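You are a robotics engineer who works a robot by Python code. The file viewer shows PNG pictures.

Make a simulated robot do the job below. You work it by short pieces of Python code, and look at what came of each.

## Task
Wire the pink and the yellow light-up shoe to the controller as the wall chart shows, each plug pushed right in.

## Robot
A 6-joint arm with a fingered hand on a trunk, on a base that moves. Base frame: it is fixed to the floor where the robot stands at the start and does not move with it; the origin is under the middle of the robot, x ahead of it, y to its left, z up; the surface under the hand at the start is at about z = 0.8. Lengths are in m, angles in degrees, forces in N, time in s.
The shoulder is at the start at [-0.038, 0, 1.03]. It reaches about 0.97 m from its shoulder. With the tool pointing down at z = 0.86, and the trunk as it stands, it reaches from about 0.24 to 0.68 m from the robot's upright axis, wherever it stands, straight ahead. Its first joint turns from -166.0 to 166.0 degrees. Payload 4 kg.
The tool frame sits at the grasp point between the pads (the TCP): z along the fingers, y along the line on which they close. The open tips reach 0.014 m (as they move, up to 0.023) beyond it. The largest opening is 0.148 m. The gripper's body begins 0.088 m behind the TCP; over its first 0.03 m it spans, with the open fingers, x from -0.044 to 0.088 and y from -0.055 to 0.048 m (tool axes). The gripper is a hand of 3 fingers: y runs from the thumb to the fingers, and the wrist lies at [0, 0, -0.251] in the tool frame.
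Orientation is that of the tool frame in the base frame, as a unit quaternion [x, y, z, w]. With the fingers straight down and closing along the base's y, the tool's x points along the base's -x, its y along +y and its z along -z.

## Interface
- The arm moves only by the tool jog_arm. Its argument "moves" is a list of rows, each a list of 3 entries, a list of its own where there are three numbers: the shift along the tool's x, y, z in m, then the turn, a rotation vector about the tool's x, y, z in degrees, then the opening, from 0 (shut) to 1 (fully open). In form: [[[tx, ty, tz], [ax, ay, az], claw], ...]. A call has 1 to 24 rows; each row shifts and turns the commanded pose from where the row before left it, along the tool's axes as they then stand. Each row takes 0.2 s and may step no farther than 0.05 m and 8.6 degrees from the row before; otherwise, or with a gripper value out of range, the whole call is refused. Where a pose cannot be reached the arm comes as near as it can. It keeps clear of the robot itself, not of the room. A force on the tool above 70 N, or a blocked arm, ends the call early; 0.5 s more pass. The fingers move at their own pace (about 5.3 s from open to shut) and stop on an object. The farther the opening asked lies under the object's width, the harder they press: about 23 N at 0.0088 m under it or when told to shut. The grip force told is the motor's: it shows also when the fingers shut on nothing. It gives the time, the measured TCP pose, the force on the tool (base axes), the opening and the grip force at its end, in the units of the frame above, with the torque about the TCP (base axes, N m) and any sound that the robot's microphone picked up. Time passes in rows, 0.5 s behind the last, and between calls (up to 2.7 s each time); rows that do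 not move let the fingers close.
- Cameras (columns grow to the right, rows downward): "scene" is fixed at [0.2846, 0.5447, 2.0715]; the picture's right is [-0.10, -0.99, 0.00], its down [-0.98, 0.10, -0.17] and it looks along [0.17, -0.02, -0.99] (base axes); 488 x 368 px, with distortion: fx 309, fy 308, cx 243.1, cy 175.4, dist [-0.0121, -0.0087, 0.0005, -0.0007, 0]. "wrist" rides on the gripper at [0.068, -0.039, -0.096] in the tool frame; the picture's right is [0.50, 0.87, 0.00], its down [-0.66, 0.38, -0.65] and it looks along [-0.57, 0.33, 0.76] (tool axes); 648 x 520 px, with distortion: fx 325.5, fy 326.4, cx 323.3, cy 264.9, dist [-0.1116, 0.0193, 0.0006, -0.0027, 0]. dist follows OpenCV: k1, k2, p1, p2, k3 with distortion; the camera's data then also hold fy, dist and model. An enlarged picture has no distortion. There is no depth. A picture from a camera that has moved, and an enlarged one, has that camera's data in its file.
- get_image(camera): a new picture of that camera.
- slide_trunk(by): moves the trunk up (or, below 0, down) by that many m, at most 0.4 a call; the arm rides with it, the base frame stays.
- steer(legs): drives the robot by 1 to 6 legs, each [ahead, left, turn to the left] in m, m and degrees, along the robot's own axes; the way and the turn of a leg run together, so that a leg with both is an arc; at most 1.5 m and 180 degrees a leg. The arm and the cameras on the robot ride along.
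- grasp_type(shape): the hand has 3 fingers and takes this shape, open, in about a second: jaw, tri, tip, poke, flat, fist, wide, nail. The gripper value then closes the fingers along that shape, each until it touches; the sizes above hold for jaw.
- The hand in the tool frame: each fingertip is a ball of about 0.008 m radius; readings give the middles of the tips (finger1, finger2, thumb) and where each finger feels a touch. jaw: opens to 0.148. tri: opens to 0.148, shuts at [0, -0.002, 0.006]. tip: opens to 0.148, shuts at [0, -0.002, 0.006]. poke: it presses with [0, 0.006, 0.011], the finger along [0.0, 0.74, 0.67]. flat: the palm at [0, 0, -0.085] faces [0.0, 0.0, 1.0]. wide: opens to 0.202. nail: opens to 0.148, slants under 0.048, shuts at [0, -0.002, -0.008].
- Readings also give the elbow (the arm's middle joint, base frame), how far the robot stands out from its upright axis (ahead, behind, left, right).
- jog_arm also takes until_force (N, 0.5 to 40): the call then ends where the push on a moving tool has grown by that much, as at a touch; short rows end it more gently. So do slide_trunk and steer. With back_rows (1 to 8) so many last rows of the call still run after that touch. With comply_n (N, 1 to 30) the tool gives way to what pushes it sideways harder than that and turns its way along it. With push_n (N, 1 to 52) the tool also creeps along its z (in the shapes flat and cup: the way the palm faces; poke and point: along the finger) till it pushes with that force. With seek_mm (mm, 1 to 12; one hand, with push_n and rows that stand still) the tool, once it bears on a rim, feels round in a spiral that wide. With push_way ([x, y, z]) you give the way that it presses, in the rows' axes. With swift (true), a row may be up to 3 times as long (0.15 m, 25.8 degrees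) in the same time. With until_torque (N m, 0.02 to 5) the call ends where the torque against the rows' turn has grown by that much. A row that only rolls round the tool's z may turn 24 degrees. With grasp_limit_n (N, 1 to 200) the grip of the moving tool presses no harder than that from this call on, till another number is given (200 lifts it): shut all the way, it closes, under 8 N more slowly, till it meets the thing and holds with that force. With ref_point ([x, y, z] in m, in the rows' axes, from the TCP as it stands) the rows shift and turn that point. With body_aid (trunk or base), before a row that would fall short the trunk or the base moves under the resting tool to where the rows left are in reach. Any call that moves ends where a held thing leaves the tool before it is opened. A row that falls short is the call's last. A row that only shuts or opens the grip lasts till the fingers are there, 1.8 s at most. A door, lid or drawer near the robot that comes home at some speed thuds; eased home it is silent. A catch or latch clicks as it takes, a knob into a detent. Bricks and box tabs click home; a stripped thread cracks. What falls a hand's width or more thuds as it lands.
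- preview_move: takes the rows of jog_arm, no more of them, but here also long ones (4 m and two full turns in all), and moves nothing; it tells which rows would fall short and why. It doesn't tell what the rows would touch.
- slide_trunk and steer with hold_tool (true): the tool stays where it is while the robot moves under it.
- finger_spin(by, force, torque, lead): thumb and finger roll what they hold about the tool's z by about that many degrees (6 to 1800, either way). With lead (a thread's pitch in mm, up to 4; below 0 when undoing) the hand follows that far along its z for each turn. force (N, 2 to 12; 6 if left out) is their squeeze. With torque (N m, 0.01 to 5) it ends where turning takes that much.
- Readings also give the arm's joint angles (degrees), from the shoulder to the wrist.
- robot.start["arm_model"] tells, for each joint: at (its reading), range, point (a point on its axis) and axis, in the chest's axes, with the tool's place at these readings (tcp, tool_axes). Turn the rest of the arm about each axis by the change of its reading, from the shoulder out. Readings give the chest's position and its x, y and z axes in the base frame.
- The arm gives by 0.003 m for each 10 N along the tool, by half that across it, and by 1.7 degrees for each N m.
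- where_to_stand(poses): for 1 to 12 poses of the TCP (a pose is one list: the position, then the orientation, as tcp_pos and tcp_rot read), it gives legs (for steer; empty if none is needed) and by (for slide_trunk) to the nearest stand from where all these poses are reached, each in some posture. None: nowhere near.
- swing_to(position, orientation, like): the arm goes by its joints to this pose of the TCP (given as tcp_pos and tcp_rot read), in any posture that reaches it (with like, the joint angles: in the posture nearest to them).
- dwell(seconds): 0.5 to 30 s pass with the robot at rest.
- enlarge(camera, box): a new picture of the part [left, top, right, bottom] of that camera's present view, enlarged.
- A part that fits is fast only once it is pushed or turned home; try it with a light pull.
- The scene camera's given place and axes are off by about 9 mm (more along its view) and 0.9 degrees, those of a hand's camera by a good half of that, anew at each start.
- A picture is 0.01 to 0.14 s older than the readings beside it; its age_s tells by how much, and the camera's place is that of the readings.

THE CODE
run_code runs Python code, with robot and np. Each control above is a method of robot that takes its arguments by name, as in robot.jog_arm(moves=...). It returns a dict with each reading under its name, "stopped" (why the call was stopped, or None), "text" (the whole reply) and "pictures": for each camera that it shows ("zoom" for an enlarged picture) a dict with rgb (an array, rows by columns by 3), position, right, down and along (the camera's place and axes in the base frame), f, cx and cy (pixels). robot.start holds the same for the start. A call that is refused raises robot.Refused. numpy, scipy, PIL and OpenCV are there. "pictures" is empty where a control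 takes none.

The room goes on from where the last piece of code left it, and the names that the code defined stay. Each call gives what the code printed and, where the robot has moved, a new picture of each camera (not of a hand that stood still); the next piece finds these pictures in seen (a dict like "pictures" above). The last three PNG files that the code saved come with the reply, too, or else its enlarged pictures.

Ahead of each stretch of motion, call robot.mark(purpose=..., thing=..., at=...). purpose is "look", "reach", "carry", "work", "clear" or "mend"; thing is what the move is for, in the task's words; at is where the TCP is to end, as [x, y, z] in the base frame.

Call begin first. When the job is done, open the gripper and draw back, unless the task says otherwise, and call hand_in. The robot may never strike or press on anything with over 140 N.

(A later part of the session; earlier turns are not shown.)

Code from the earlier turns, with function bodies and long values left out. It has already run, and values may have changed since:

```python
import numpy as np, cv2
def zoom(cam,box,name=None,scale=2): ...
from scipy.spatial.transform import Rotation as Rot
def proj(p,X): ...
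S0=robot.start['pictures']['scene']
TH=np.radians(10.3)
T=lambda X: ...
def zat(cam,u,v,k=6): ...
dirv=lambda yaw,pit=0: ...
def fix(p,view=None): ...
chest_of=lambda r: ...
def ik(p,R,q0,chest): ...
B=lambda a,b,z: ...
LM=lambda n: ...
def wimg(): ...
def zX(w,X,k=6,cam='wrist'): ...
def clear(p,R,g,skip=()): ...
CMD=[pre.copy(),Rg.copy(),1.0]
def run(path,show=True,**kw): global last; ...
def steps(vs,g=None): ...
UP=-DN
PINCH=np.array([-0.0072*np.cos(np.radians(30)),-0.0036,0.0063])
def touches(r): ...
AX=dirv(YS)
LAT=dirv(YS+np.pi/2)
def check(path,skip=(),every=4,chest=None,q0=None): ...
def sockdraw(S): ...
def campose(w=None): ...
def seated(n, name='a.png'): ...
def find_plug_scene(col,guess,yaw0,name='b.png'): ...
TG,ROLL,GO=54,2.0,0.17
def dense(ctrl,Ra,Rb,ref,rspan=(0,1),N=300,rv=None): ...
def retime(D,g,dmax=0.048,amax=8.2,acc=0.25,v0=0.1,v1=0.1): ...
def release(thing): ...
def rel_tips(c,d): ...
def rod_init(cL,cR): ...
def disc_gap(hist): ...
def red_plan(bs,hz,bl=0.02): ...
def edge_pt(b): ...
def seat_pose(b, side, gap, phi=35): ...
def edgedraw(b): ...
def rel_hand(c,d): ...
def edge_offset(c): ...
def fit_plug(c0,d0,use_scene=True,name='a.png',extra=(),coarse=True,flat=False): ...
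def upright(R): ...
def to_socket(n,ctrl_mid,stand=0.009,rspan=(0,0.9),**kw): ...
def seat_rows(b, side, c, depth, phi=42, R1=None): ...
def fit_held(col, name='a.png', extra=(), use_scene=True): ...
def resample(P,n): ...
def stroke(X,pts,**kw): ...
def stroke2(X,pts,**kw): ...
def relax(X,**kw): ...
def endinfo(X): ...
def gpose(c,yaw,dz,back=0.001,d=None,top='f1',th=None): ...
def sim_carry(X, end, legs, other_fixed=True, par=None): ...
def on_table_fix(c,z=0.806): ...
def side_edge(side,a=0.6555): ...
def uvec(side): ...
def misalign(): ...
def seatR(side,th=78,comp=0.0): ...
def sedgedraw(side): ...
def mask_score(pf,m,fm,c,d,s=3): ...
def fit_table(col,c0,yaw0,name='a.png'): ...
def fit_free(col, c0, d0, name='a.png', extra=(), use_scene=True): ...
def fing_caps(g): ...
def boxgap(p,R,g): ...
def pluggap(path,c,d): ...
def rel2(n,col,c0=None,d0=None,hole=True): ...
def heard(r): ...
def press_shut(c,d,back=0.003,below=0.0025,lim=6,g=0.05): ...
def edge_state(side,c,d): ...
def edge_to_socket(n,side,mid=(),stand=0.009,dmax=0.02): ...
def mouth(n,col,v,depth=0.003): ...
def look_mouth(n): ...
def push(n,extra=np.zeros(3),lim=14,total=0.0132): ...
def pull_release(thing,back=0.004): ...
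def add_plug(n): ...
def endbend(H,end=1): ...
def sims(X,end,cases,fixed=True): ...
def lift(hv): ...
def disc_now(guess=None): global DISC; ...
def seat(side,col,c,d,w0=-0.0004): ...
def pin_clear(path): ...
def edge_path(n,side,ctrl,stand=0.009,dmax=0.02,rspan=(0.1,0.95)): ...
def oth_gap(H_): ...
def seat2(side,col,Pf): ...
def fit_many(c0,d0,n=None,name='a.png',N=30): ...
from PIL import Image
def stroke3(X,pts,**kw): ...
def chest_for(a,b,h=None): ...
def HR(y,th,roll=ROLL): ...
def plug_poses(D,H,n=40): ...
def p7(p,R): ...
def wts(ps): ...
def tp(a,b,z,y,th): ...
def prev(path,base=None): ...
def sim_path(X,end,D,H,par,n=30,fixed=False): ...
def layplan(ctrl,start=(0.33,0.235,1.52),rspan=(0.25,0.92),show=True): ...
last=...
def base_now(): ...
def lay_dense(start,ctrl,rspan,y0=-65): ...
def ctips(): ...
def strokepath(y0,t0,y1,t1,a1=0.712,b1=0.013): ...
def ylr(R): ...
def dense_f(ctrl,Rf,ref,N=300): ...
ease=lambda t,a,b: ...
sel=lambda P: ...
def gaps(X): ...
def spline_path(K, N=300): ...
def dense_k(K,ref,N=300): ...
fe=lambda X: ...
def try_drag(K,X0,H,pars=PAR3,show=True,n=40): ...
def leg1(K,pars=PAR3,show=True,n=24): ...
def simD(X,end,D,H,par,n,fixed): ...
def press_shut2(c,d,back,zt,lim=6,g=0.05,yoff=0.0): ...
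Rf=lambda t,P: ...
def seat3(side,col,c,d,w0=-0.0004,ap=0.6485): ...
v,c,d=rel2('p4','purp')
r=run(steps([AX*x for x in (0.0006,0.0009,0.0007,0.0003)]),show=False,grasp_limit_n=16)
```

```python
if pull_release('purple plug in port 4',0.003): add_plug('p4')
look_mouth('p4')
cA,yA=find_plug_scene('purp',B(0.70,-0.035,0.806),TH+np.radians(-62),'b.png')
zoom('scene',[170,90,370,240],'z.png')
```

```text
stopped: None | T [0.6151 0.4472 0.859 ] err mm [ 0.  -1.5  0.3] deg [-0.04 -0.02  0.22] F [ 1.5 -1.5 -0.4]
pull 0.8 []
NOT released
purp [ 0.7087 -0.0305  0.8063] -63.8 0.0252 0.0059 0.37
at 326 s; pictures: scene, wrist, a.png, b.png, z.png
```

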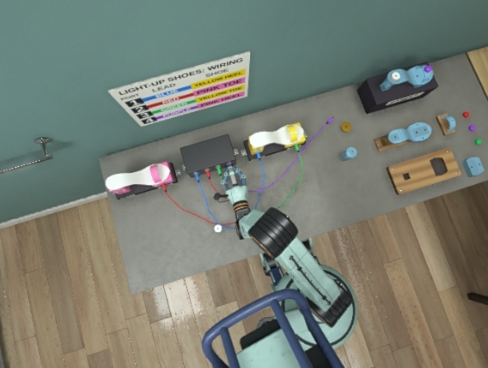

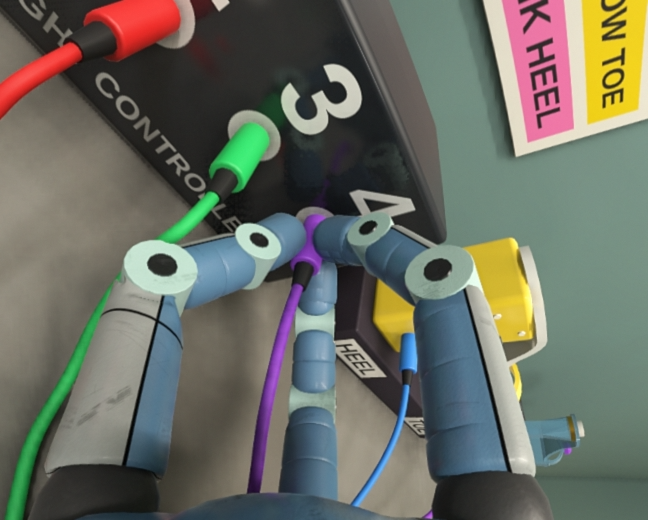

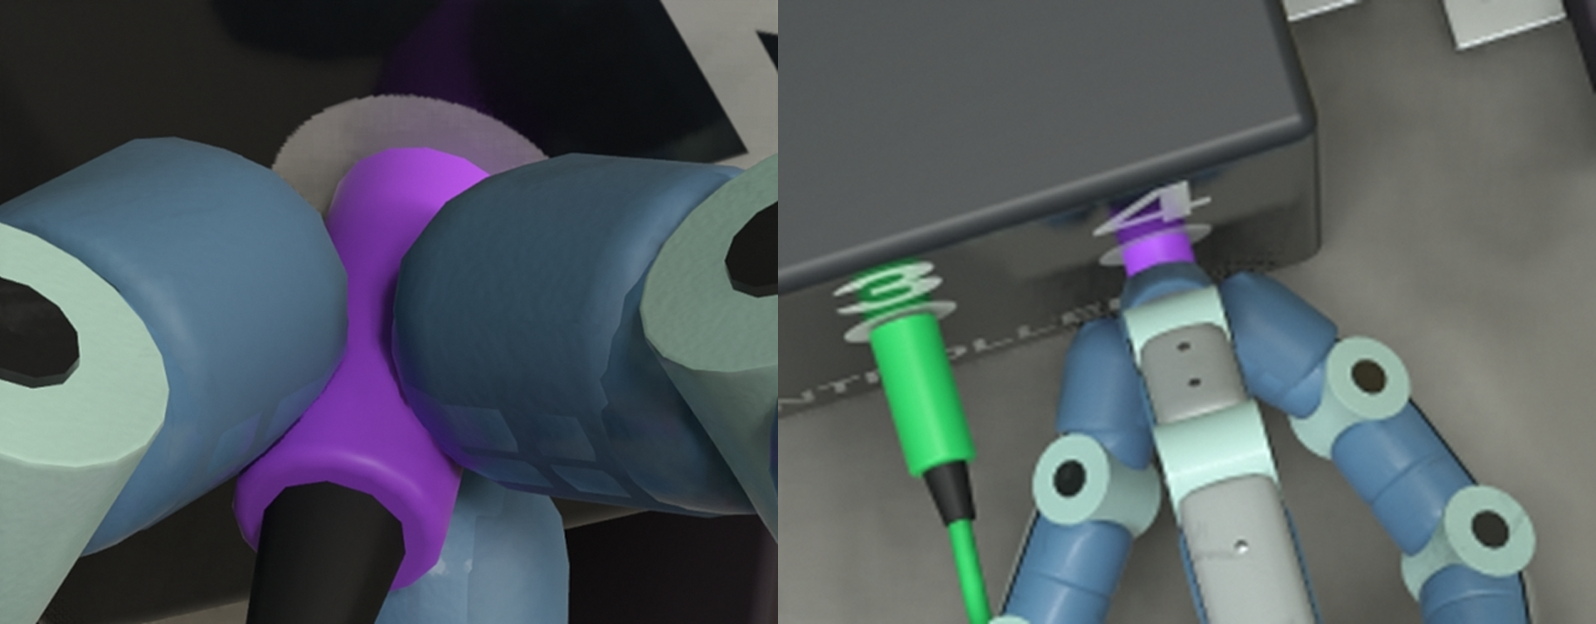

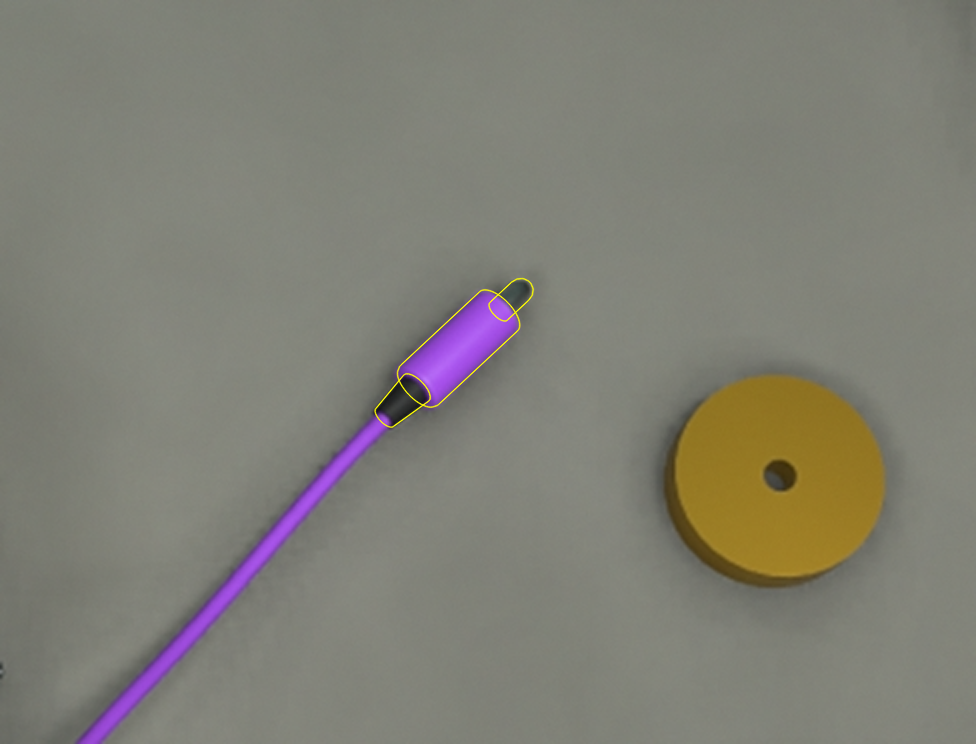

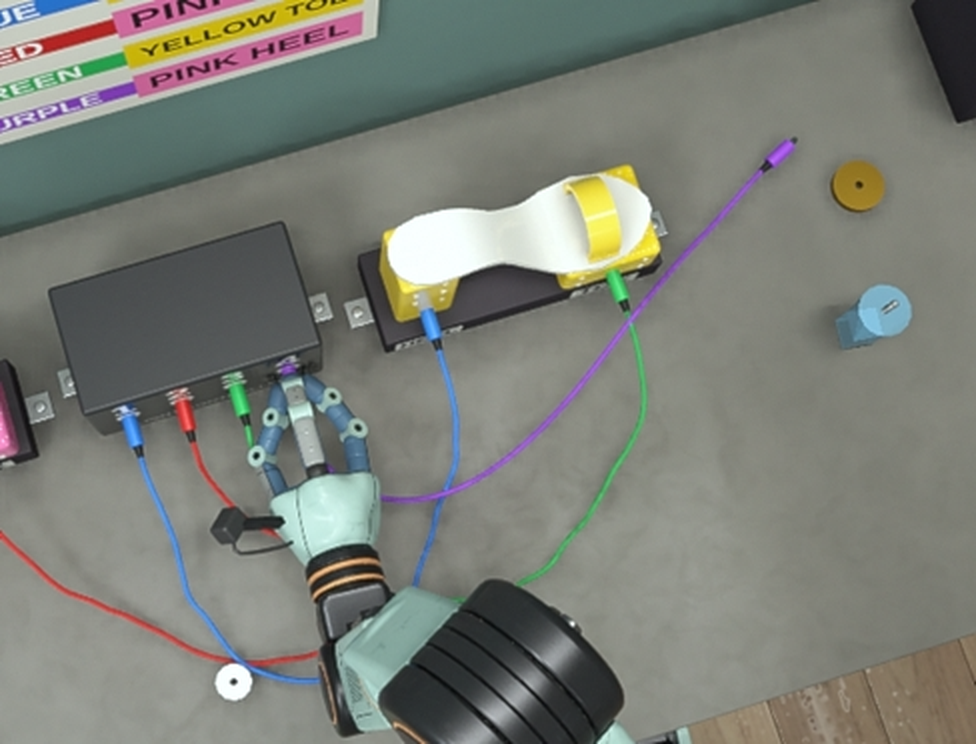

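```python
r=run(steps([-AX*0.0004,-AX*0.0004,AX*0,AX*0]),show=False);F=np.array(r['mean force'])@AX;print('pull',round(F,1),heard(r))
if F>1.2 and not heard(r):
    robot.mark(purpose='clear',thing='purple plug in port 4',at=[float(x) for x in CMD[0]-AX*0.02+UP*0.022])
    r=run(steps([AX*0.0005,-AX*0.001,-AX*0.002],g=GO),show=False);print(r['grip_width'],r['finger_force'],touches(r),heard(r));add_plug('p4')
look_mouth('p4')
for th in (58,55,52,50,47,45,42):
    P,R=gpose(cA,yA,-0.001,back=0.002,th=th);p=P-R@PINCH;q,e=ik(p,R,np.array([12,44,80,100,-40,0.]),chest_of(last));print(th,clear(p,R,GO,skip=('table',)),q.round(0))
```

```text
stopped: None | T [0.6134 0.4469 0.8581] err mm [-0.9 -1.8 -0.6] deg [-0.02 -0.18  0.26] F [ 2.  -0.4  1.5]
pull 2.5 []
stopped: None | T [0.6091 0.4485 0.8568] err mm [-2.6 -0.2 -1.9] deg [ 0.03 -0.04  0.14] F [-0.7 -1.3  0. ]
0.0245 0.1 [] []
58 (-0.0258, 'wrist', 'Ystrap') [ 11.  44.  92.  78. -41.  23.]
55 (-0.0207, 'wrist', 'Ystrap') [ 12.  43.  91.  82. -38.  19.]
52 (-0.0139, 'wrist', 'Ystrap') [ 13.  42.  90.  87. -35.  13.]
50 (-0.0085, 'wrist', 'Ystrap') [ 13.  42.  90.  91. -33.   9.]
47 (0.0007, 'wrist', 'Ystrap') [ 14.  42.  88.  98. -31.   2.]
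45 (0.0073, 'wrist', 'Ystrap') [ 14.  41.  87. 103. -30.  -3.]
42 (0.0178, 'wrist', 'Ystrap') [ 15.  41.  86. 111. -29. -12.]
at 329 s; pictures: scene, wrist, a.png
```

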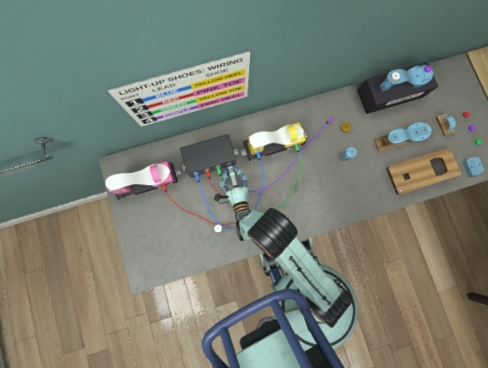

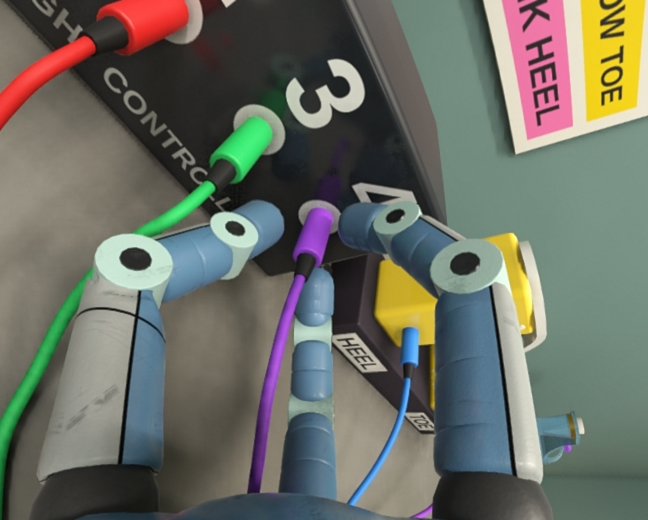

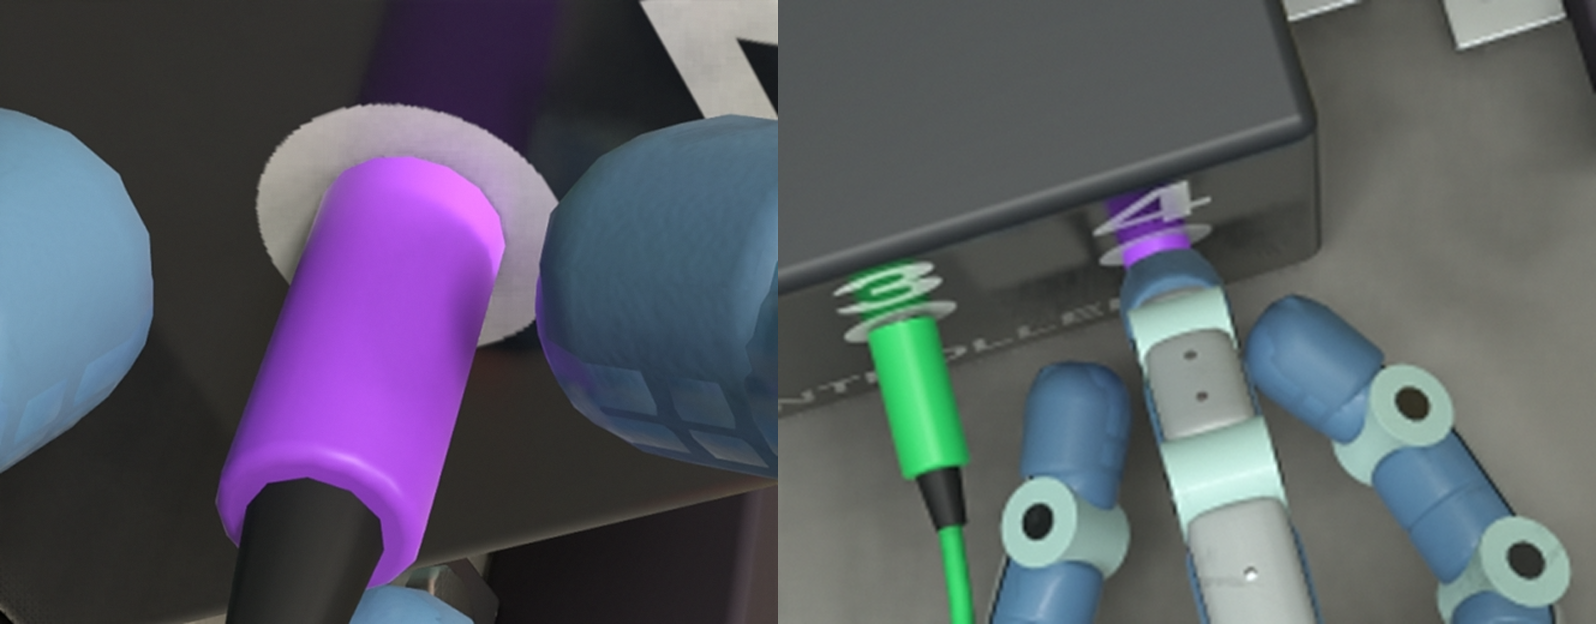

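```python
for n in ('Ptoe','p1','p2','p3','Yheel','Ytoe'): seated(n,None)
w=wimg();S=LM('p3');zw=zX(w,S-AX*0.012,k=4.5);zs=zat('scene',*proj(fix(S0),(LM('p2')+LM('p3'))/2-AX*0.02),k=9)
Image.fromarray(np.hstack([cv2.resize(zw['rgb'],(972,780),interpolation=cv2.INTER_CUBIC),cv2.resize(zs['rgb'],(1023,780),interpolation=cv2.INTER_CUBIC)])).save('a.png')
print(last['text'])
```

```text
Ptoe gap mm 0.2 yaw 3.2 lat -0.5 inl 99
p1 gap mm -0.1 yaw 1.2 lat -0.1 inl 97
p2 gap mm 0.4 yaw -1.2 lat 0.1 inl 96
p3 gap mm 1.2 yaw -2.4 lat 0.4 inl 95
Yheel gap mm -0.2 yaw 0.1 lat -0.0 inl 95
Ytoe gap mm -0.0 yaw 1.8 lat -0.0 inl 95
clock: 329.0
tcp_pos: [0.5191, 0.5502, 0.8568]
tcp_rot: [0.74, 0.262, 0.608, 0.119]
force: [-0.5, -1.4, 0.0]
wrist_torque: [0.0, 0.01, 0.02]
grip_width: 0.0245
finger_force: 0.1
shape: jaw
fingertips: [[0.018, 0.0094, 0.0059], [-0.0179, 0.01, 0.0058], [-0.0002, -0.022, 0.0058]]
joint angles: [-30.8, 37.4, 0.0, 132.0, 32.7, -78.2, 53.9]
elbow: [0.2637, 0.4554, 1.2607]
joints allow a turn about the tool's z of: [110.0, -220.0]
trunk travel left (down, up): [-0.181, 0.136]
robot x, y, heading: [0.0547, 0.2894, 9.7]
stands out: [0.52, 0.312, 0.339, 0.26]
chest position: [-0.0083, 0.2783, 1.035]
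chest axes: [[0.9686, 0.1655, -0.1855], [-0.1684, 0.9857, 0.0001], [0.1829, 0.0312, 0.9826]]
at 329 s; pictures: a.png
```

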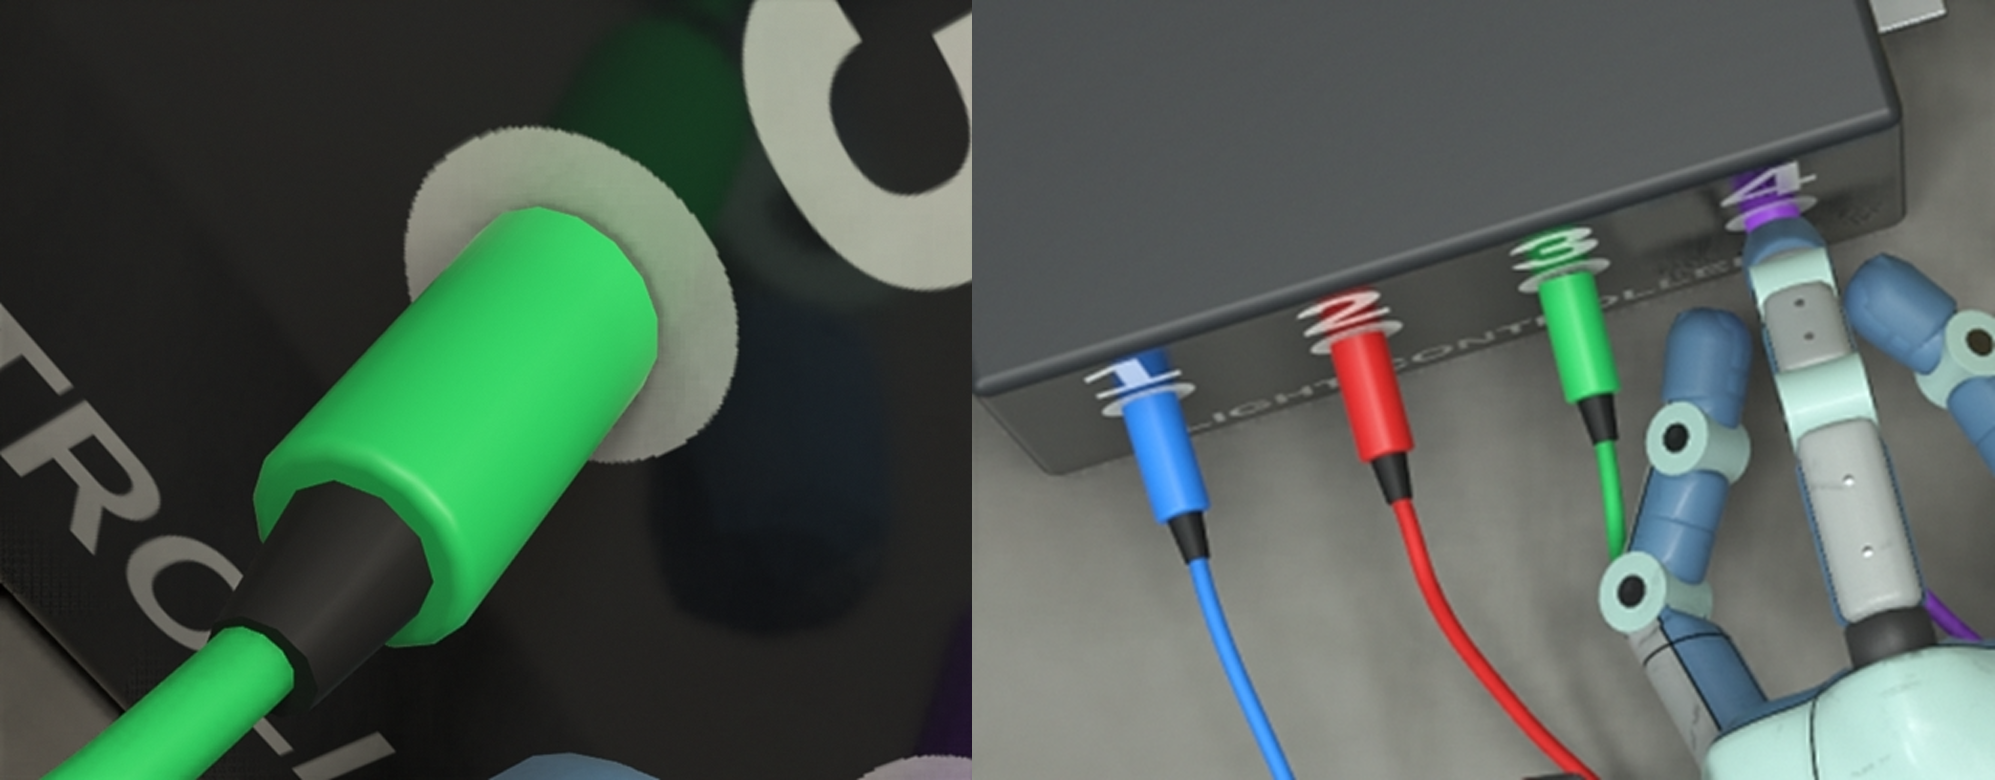

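```python
pc,Rc=campose();off=(CMD[0]+CMD[1]@PINCH)-(pc+Rc@PINCH);print(T(off))
S=LM('p3');Rg=HR(0,57,0);Pg=S-AX*0.040+UP*0.0005+off
P0=CMD[0]+CMD[1]@PINCH
D=dense([P0,P0-AX*0.006+UP*0.02,P0-AX*0.014+UP*0.055,Pg+UP*0.055-AX*0.002,Pg+UP*0.02,Pg],CMD[1],Rg,PINCH,rspan=(0.0,0.7))
path=retime(D,GO,dmax=0.016,amax=5,acc=0.25,v0=0.2,v1=0.15);n=len(path);path=[(p,R,GO if i<n//2 else 0.11) for i,(p,R,g) in enumerate(path)]
Q=check(path);print(Q[:,2].round(0));print([clear(p-off,R,g) for p,R,g in path]);print([T(p+R@PINCH-off).round(3).tolist() for p,R,g in path]);print(prev(path))
```

```text
[0.0023 0.0013 0.0011]
rows 11 step 0.014 4.5 ikerr 0.0 margin [129.  81.  14. 115.  37. 118.] min|J5| 44 max dq 8 end [-35.  25. 128.  46. -47.  39.] clear (-0.0053, 'dip2', 'in_p3') at row 2
[132. 132. 132. 133. 133. 132. 131. 129. 128. 128. 128. 128.]
[(-0.0036, 'dip2', 'in_p3'), (-0.0038, 'dip2', 'in_p3'), (-0.0038, 'dip2', 'in_p3'), (0.0075, 'dip2', 'in_p3'), (0.0165, 'tip0', 'ctrl'), (0.0195, 'tip0', 'ctrl'), (0.0146, 'tip2', 'in_p3'), (0.0039, 'tip2', 'in_p3'), (-0.0012, 'tip2', 'in_p3'), (-0.0012, 'tip2', 'in_p3'), (-0.0012, 'tip2', 'in_p3')]
[[0.613, 0.447, 0.852], [0.611, 0.447, 0.858], [0.609, 0.449, 0.868], [0.605, 0.453, 0.88], [0.601, 0.462, 0.889], [0.598, 0.475, 0.892], [0.596, 0.486, 0.884], [0.596, 0.491, 0.872], [0.596, 0.492, 0.863], [0.596, 0.492, 0.857], [0.596, 0.492, 0.855]]
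every row is in reach
fingertips at the last pose, as now bent (base frame): [[0.513, 0.594, 0.879], [0.5, 0.573, 0.853], [0.493, 0.609, 0.853]]
at 329 s; pictures: scene, wrist
```

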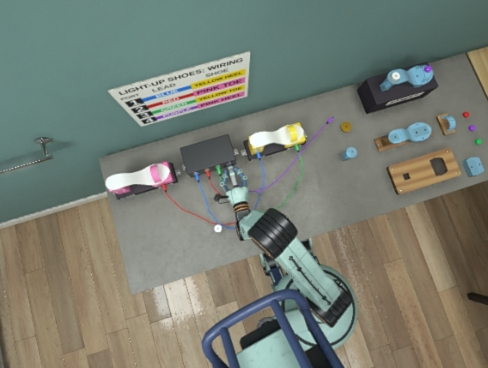

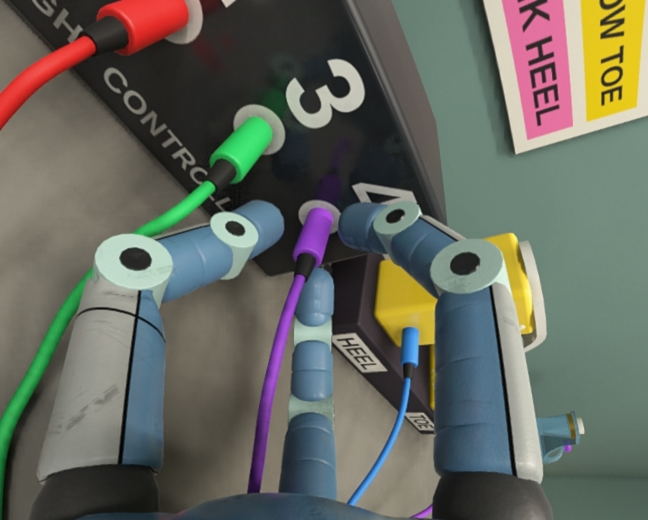

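```python
D=dense([P0,P0-AX*0.004+UP*0.02-LAT*0.002,P0-AX*0.012+UP*0.06-LAT*0.008,Pg+UP*0.055-AX*0.002,Pg+UP*0.02,Pg],CMD[1],Rg,PINCH,rspan=(0.0,0.65))
path=retime(D,GO,dmax=0.016,amax=5,acc=0.25,v0=0.2,v1=0.15);n=len(path);path=[(p,R,GO if i<n//2 else 0.11) for i,(p,R,g) in enumerate(path)]
robot.mark(purpose='mend',thing='green plug in port 3, 1 mm out',at=[float(v) for v in path[-1][0]+AX*0.011])
r=run(path,show=False);print(r['grip_width'],r['finger_force'],touches(r),heard(r))
c,d=fit_plug(S-AX*0.014,AX,use_scene=False,extra=sockdraw(S));rel_tips(c,d)
for n in ('p2','p4'): seated(n,None)
```

```text
stopped: None | T [0.596  0.4921 0.8649] err mm [-1.  -1.4 -0.6] deg [-0.36 -0.1   0.12] F [ 0.3 -1.  -0.3]
0.0157 0.0 [] []
wrist: c [0.6225 0.4924 0.8527] yaw -2.0 pitch 2.3 tip [0.6455 0.4916 0.8537] inl 188
tips rel plug mm (fwd,left,up) [array([-13.5,  -1.5,  21.5]), array([-25.6, -14.5,   2.1]), array([-26.6,  13.4,   2.4])]
touch rel plug []
p2 gap mm 0.4 yaw -1.2 lat 0.1 inl 96
p4 gap mm -0.1 yaw -1.6 lat 0.1 inl 95
at 332 s; pictures: scene, wrist, a.png
```

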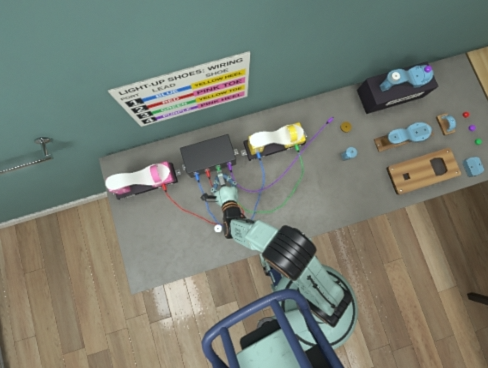

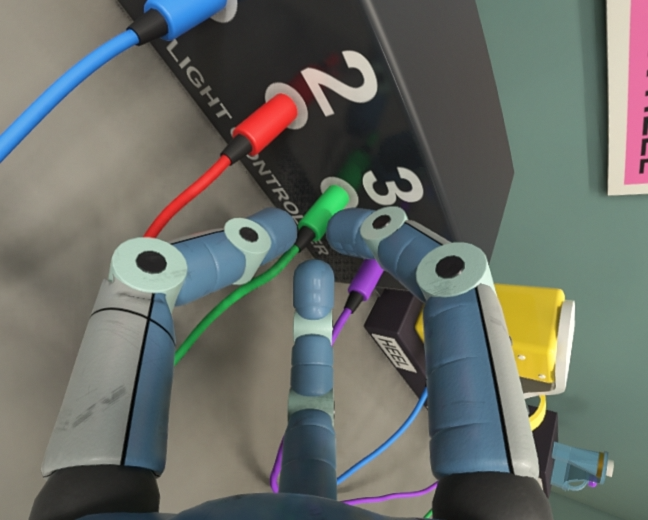

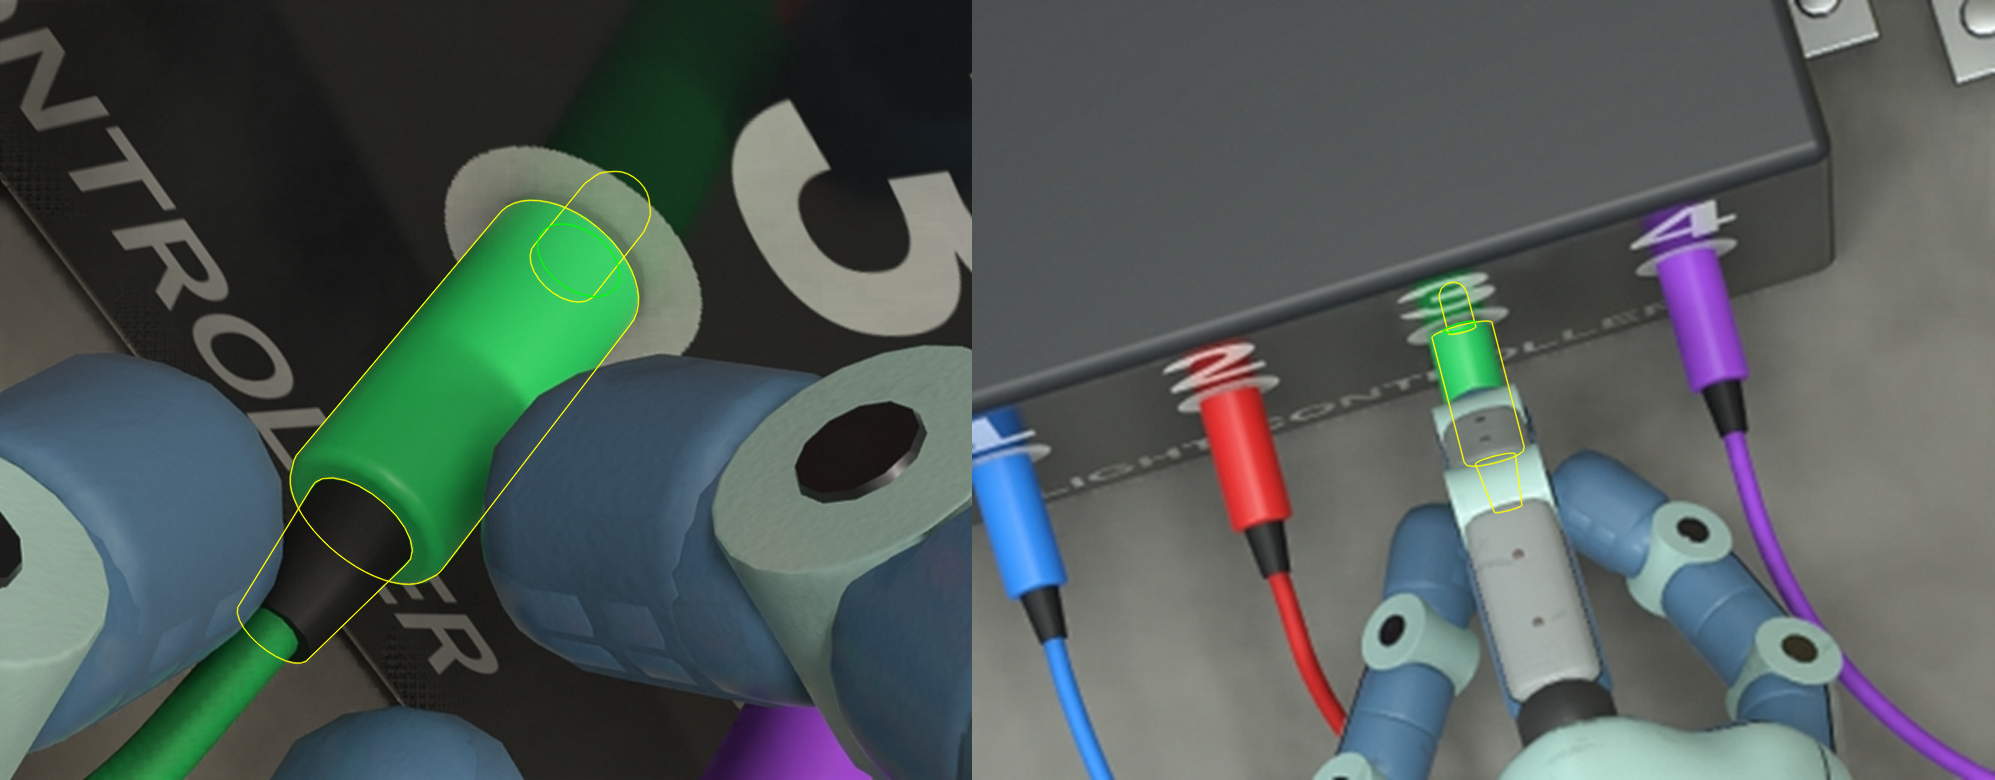

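```python
dn=-UP*0.0024+LAT*0.0003
r=run(steps([dn*0.4+AX*0.0004,dn*0.4+AX*0.0008,dn*0.2+AX*0.0012]+[AX*x for x in (.0015,.0015,.0015,.0013,.0012,.001,.0008,.0005)],g=0.058),show=False,until_force=5.5)
print(r['grip_width'],r['finger_force'],touches(r),heard(r))
c,d=fit_plug(S-AX*0.013,AX,use_scene=False,extra=sockdraw(S),name=None);rel_tips(c,d);look_mouth('p3')
```

```text
stopped: stopped in row 8: the force on the tool changed by as much as was asked; the commanded pose now lies on the row's line, as far along as the tool got | T [0.6005 0.4928 0.863 ] err mm [-8.2 -1.  -0.1] deg [-0.36 -0.1   0.12] F [-2.7 -0.7  1.6]
0.0091 5.4 [None, array([0.604 , 0.4904, 0.855 ]), array([0.6022, 0.4958, 0.8552])] []
wrist: c [0.6222 0.4926 0.8529] yaw -2.0 pitch 4.0 tip [0.6451 0.4918 0.8545] inl 123
tips rel plug mm (fwd,left,up) [array([-15.4,   0.5,  15.7]), array([-20.5,  -8.1,   5. ]), array([-21.3,   7.6,   5. ])]
touch rel plug [None, array([-18.1,  -2.5,   3.3]), array([-20.1,   2.8,   3.6])]
at 334 s; pictures: scene, wrist, a.png
```

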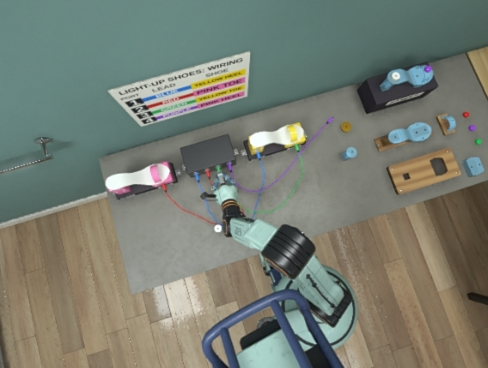

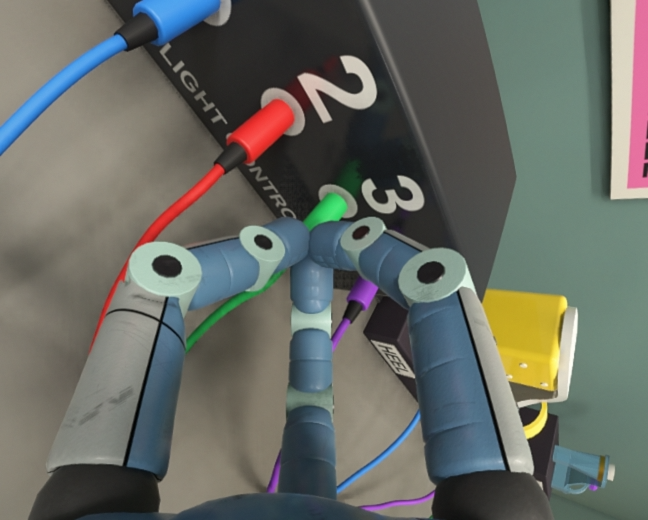

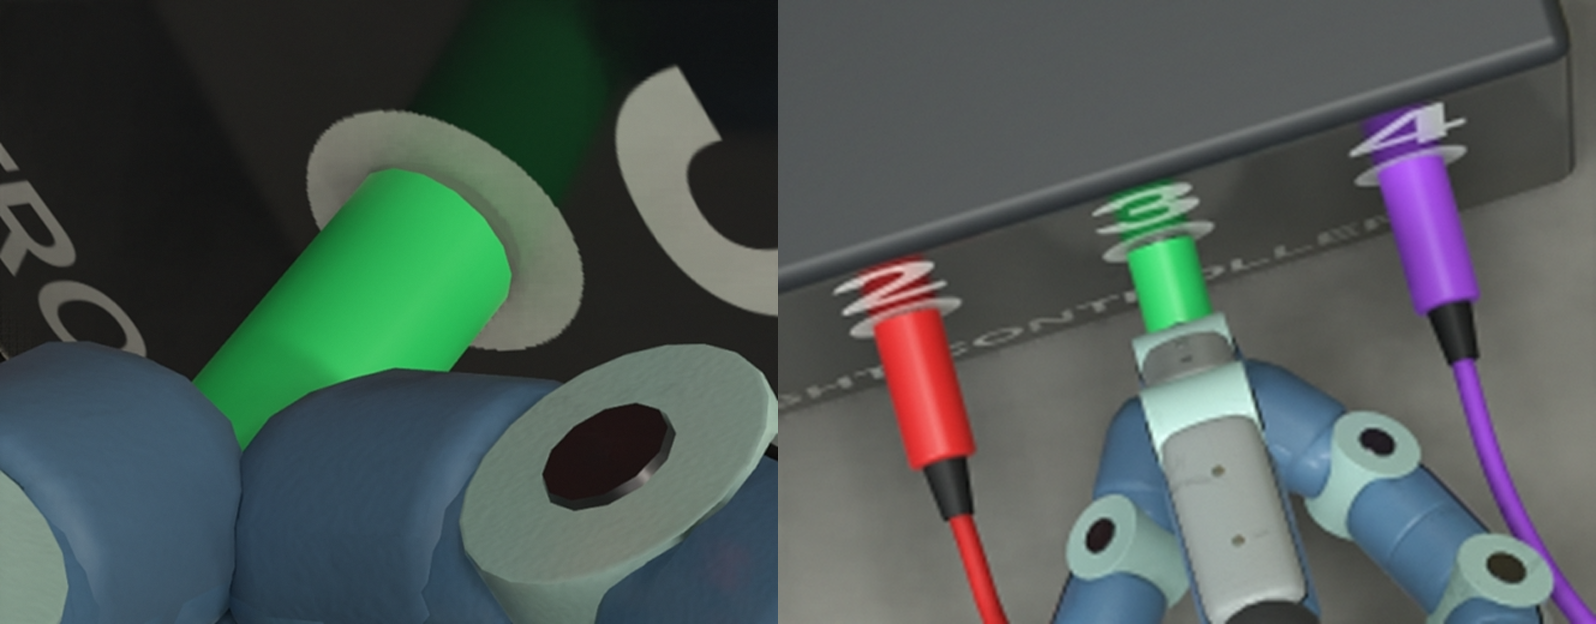

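```python
CEN=np.array([0,0,0.0057]);pc,Rc=campose()
Rg=HR(0,73,20);Rcmd=Rg@(Rc.T@CMD[1])
tgt=S-AX*0.0165+LAT*0.0005+UP*0.0003;P0=CMD[0]+CMD[1]@CEN;v=tgt-(pc+Rc@CEN);print(T(v),T(S))
rv=Rot.from_matrix(CMD[1].T@Rcmd).as_rotvec();va=AX*(v@AX);path=[]
for fa,fo,fr in zip((-.02,0,.1,.3,.55,.78,.93,1),(0,.08,.3,.6,.85,.97,1,1),(0.02,.12,.3,.52,.74,.9,.98,1)):
    R=CMD[1]@Rot.from_rotvec(rv*fr).as_matrix();path.append((P0+va*fa+(v-va)*fo-R@CEN,R,0.14))
Q=check(path,skip=('in_p3',));print([clear(*x,skip=('in_p3',)) for x in path])
tp3=[dirv(np.radians(a))*0.0184+[0,0,0.006] for a in (30,150,-90)];o=(pc+Rc@CEN)-P0
print([[ (T(p+R@t+o-S)*1000).round(0).tolist() for t in tp3] for p,R,g in path])
r=run(path,show=False);print(r['grip_width'],r['finger_force'],touches(r),heard(r))
c,d=fit_plug(S-AX*0.014,AX,use_scene=False,extra=sockdraw(S));rel_tips(c,d);pc,Rc=campose();print(T(pc+Rc@CEN-c)*1000,ylr(Rc))
```

```text
[ 0.0145 -0.0004 -0.005 ] [0.636  0.4923 0.8545]
rows 8 step 0.004 5.7 ikerr 0.0 margin [129.  82.  16. 118.  43.  99.] min|J5| 47 max dq 8 end [-32.  36. 130.  27. -72.  73.] clear (-0.0029, 'dip2', 'in_p2') at row 7
[(0.0039, 'dip2', 'in_p2'), (0.0033, 'dip2', 'in_p2'), (0.0016, 'dip2', 'in_p2'), (-0.0009, 'dip2', 'in_p2'), (-0.0025, 'dip2', 'in_p2'), (-0.0027, 'dip2', 'in_p2'), (-0.0028, 'dip2', 'in_p2'), (-0.0029, 'dip2', 'in_p2')]
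[[[-21.0, 1.0, 21.0], [-36.0, -15.0, -3.0], [-36.0, 17.0, -3.0]], [[-21.0, 0.0, 21.0], [-36.0, -15.0, -4.0], [-35.0, 17.0, -3.0]], [[-21.0, -1.0, 20.0], [-34.0, -14.0, -6.0], [-33.0, 17.0, -3.0]], [[-19.0, -2.0, 19.0], [-30.0, -14.0, -9.0], [-30.0, 18.0, -3.0]], [[-16.0, -4.0, 18.0], [-26.0, -13.0, -11.0], [-26.0, 18.0, -3.0]], [[-14.0, -5.0, 17.0], [-22.0, -12.0, -13.0], [-22.0, 18.0, -3.0]], [[-12.0, -5.0, 17.0], [-20.0, -12.0, -13.0], [-20.0, 18.0, -3.0]], [[-11.0, -6.0, 17.0], [-19.0, -11.0, -13.0], [-19.0, 18.0, -3.0]]]
stopped: None | T [0.6148 0.4911 0.8561] err mm [ 0.5 -0.7 -0.4] deg [0.19 0.09 0.1 ] F [ 0.3 -0.4 -0.1]
0.0201 0.0 [] []
wrist: c [0.6211 0.4922 0.8532] yaw -0.9 pitch 3.1 tip [0.644  0.4918 0.8544] inl 202
tips rel plug mm (fwd,left,up) [array([ 5.5, -5.7, 16. ]), array([ -4.6, -11.7, -14.4]), array([-3.9, 16.7, -3. ])]
touch rel plug []
[-1.5461 -0.3609 -0.1704] [-0.0747 72.835  20.1274]
at 336 s; pictures: scene, wrist, a.png
```

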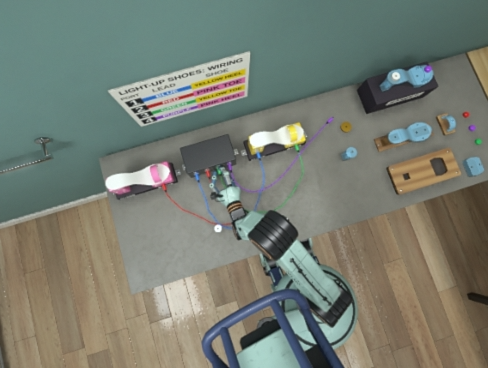

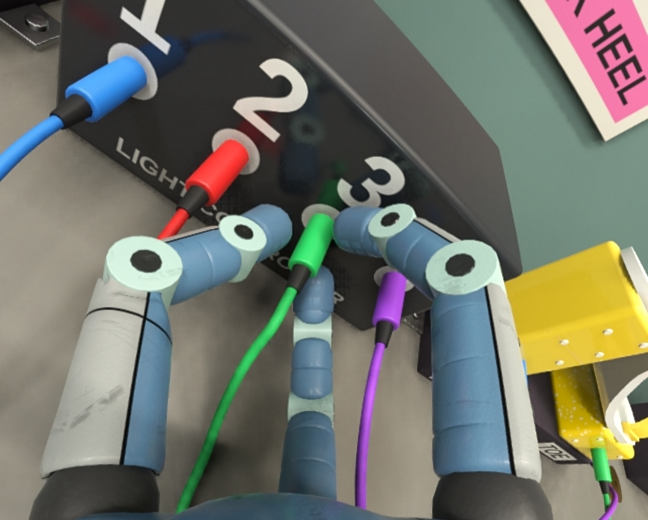

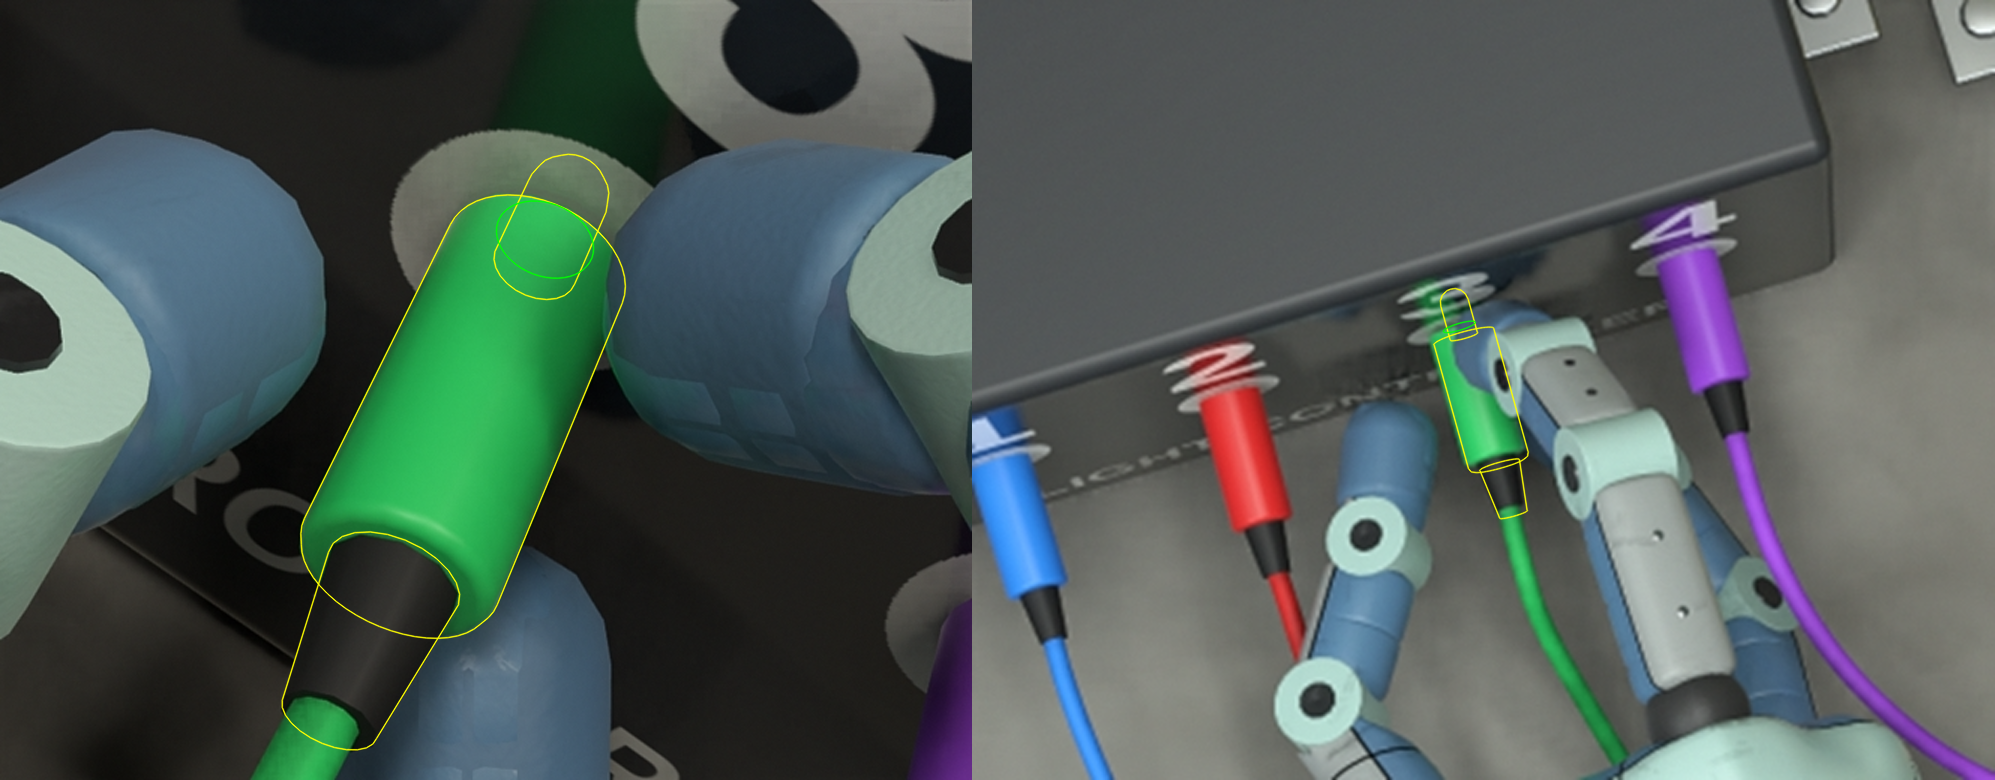

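```python
P0=CMD[0]+CMD[1]@CEN;v=-AX*0.0015+UP*0.0014+LAT*0.0002;Rcmd=HR(0,77,20)@(Rc.T@CMD[1]);rv=Rot.from_matrix(CMD[1].T@Rcmd).as_rotvec();path=[]
for f,g in ((.4,0.14),(.8,0.14),(1,0.0),(1,0.0),(1,0.0)):
    R=CMD[1]@Rot.from_rotvec(rv*f).as_matrix();path.append((P0+v*f-R@CEN,R,g))
r=run(path,show=False,grasp_limit_n=8);print(r['grip_width'],r['finger_force'],touches(r),heard(r),T(r['mean force']))
if all(t is not None for t in r.get('touch') or [None]) and np.linalg.norm(r['mean force'])<3.5:
    r=run(steps([AX*x*1e-3 for x in (.5,.9,1.3,1.5,1.5,1.2,.8,.3)]),show=False,grasp_limit_n=16);print(r['grip_width'],r['finger_force'],heard(r),touches(r))
look_mouth('p3')
```

```text
stopped: None | T [0.614  0.4929 0.8562] err mm [ 1.3  0.7 -1.3] deg [ 0.23  0.25 -0.14] F [-0.6  1.8 -0.1]
0.0046 5.2 [array([0.6235, 0.4912, 0.8598]), array([0.6178, 0.4886, 0.8492]), array([0.6194, 0.498 , 0.8526])] [] [-0.3247  0.618   0.49  ]
stopped: None | T [0.615  0.4915 0.8578] err mm [-5.7 -0.7  0.3] deg [0.13 0.51 0.1 ] F [-11.5   2.2   0.9]
0.006 16.2 [] [array([0.6215, 0.4895, 0.8611]), array([0.6184, 0.4867, 0.8504]), array([0.6207, 0.4966, 0.8545])]
at 339 s; pictures: scene, wrist, a.png
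```

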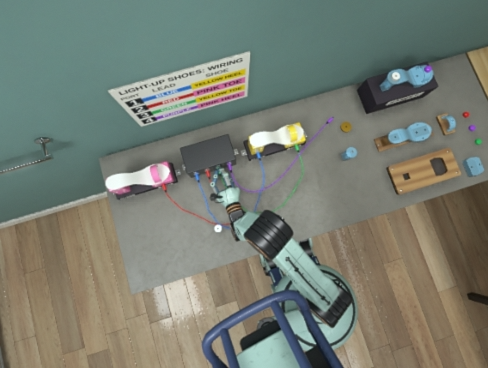

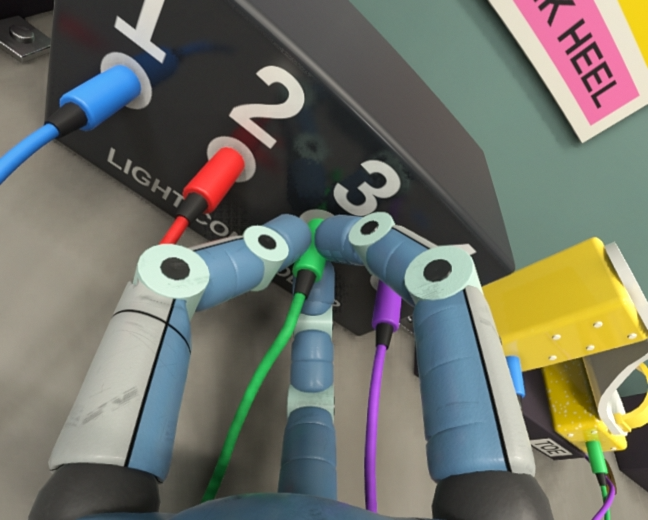

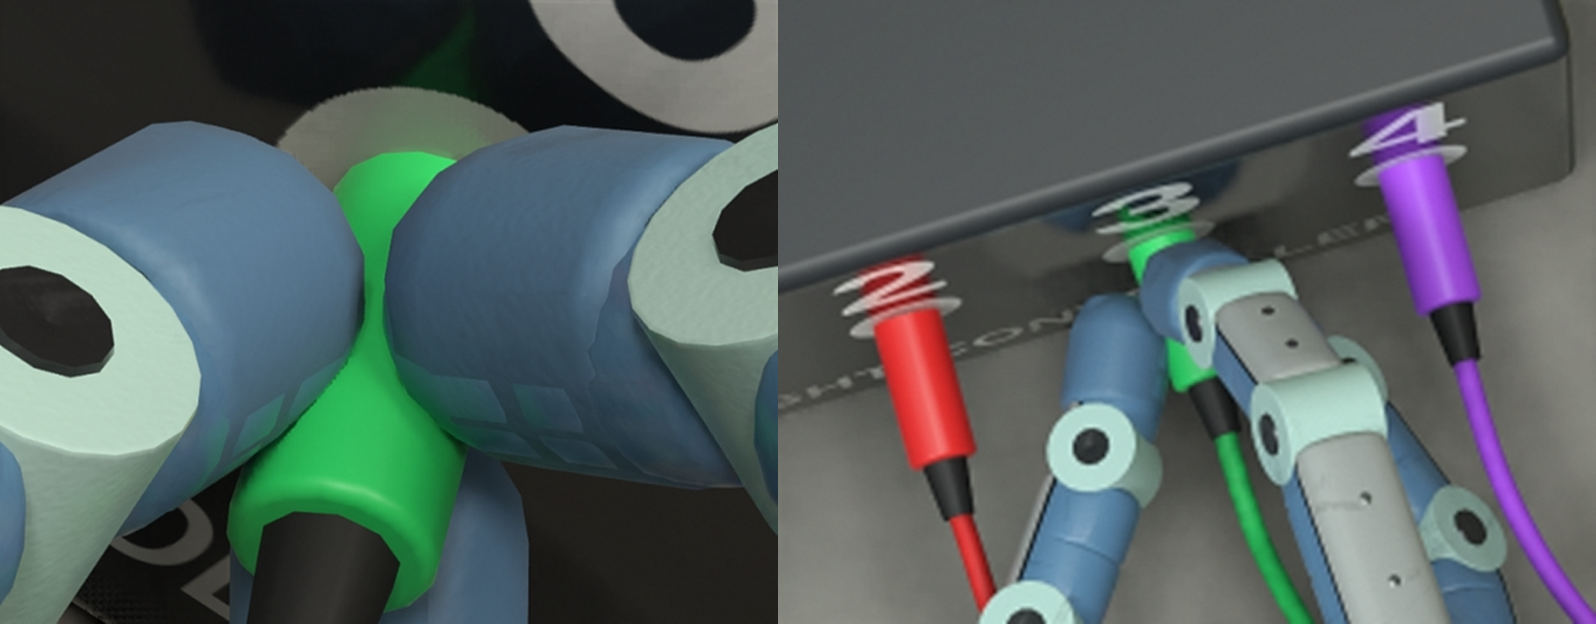

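```python
def gapscene(n,col,k=14):
    S=LM(n);zs=zat('scene',*proj(fix(S0),S-AX*0.013),k=k);return zs
g0=gapscene('p3','green')['rgb'].copy();seated('p3',None)
r=run(steps([AX*x*1e-3+LAT*y*1e-3 for x,y in ((.4,.3),(.8,.3),(.8,.1),(.4,0))]),show=False,grasp_limit_n=18);print(r['grip_width'],r['finger_force'],heard(r),touches(r))
seated('p3',None);g1=gapscene('p3','green')['rgb']
Image.fromarray(cv2.resize(np.hstack([g0[90:290,150:340],g1[90:290,150:340]]),None,fx=4,fy=4,interpolation=cv2.INTER_CUBIC)).save('b.png');look_mouth('p3')
```

```text
p3 gap mm 0.4 yaw 2.2 lat -0.0 inl 45
stopped: None | T [0.6158 0.4935 0.8574] err mm [-7.3  0.6 -0.1] deg [0.13 0.51 0.1 ] F [-18.2   1.2   3.4]
0.0061 18.4 [] [array([0.6225, 0.4914, 0.8611]), array([0.6196, 0.4885, 0.8503]), array([0.6215, 0.4992, 0.8545])]
p3 gap mm 0.0 yaw 0.7 lat 0.1 inl 45
at 340 s; pictures: scene, wrist, b.png, a.png
```

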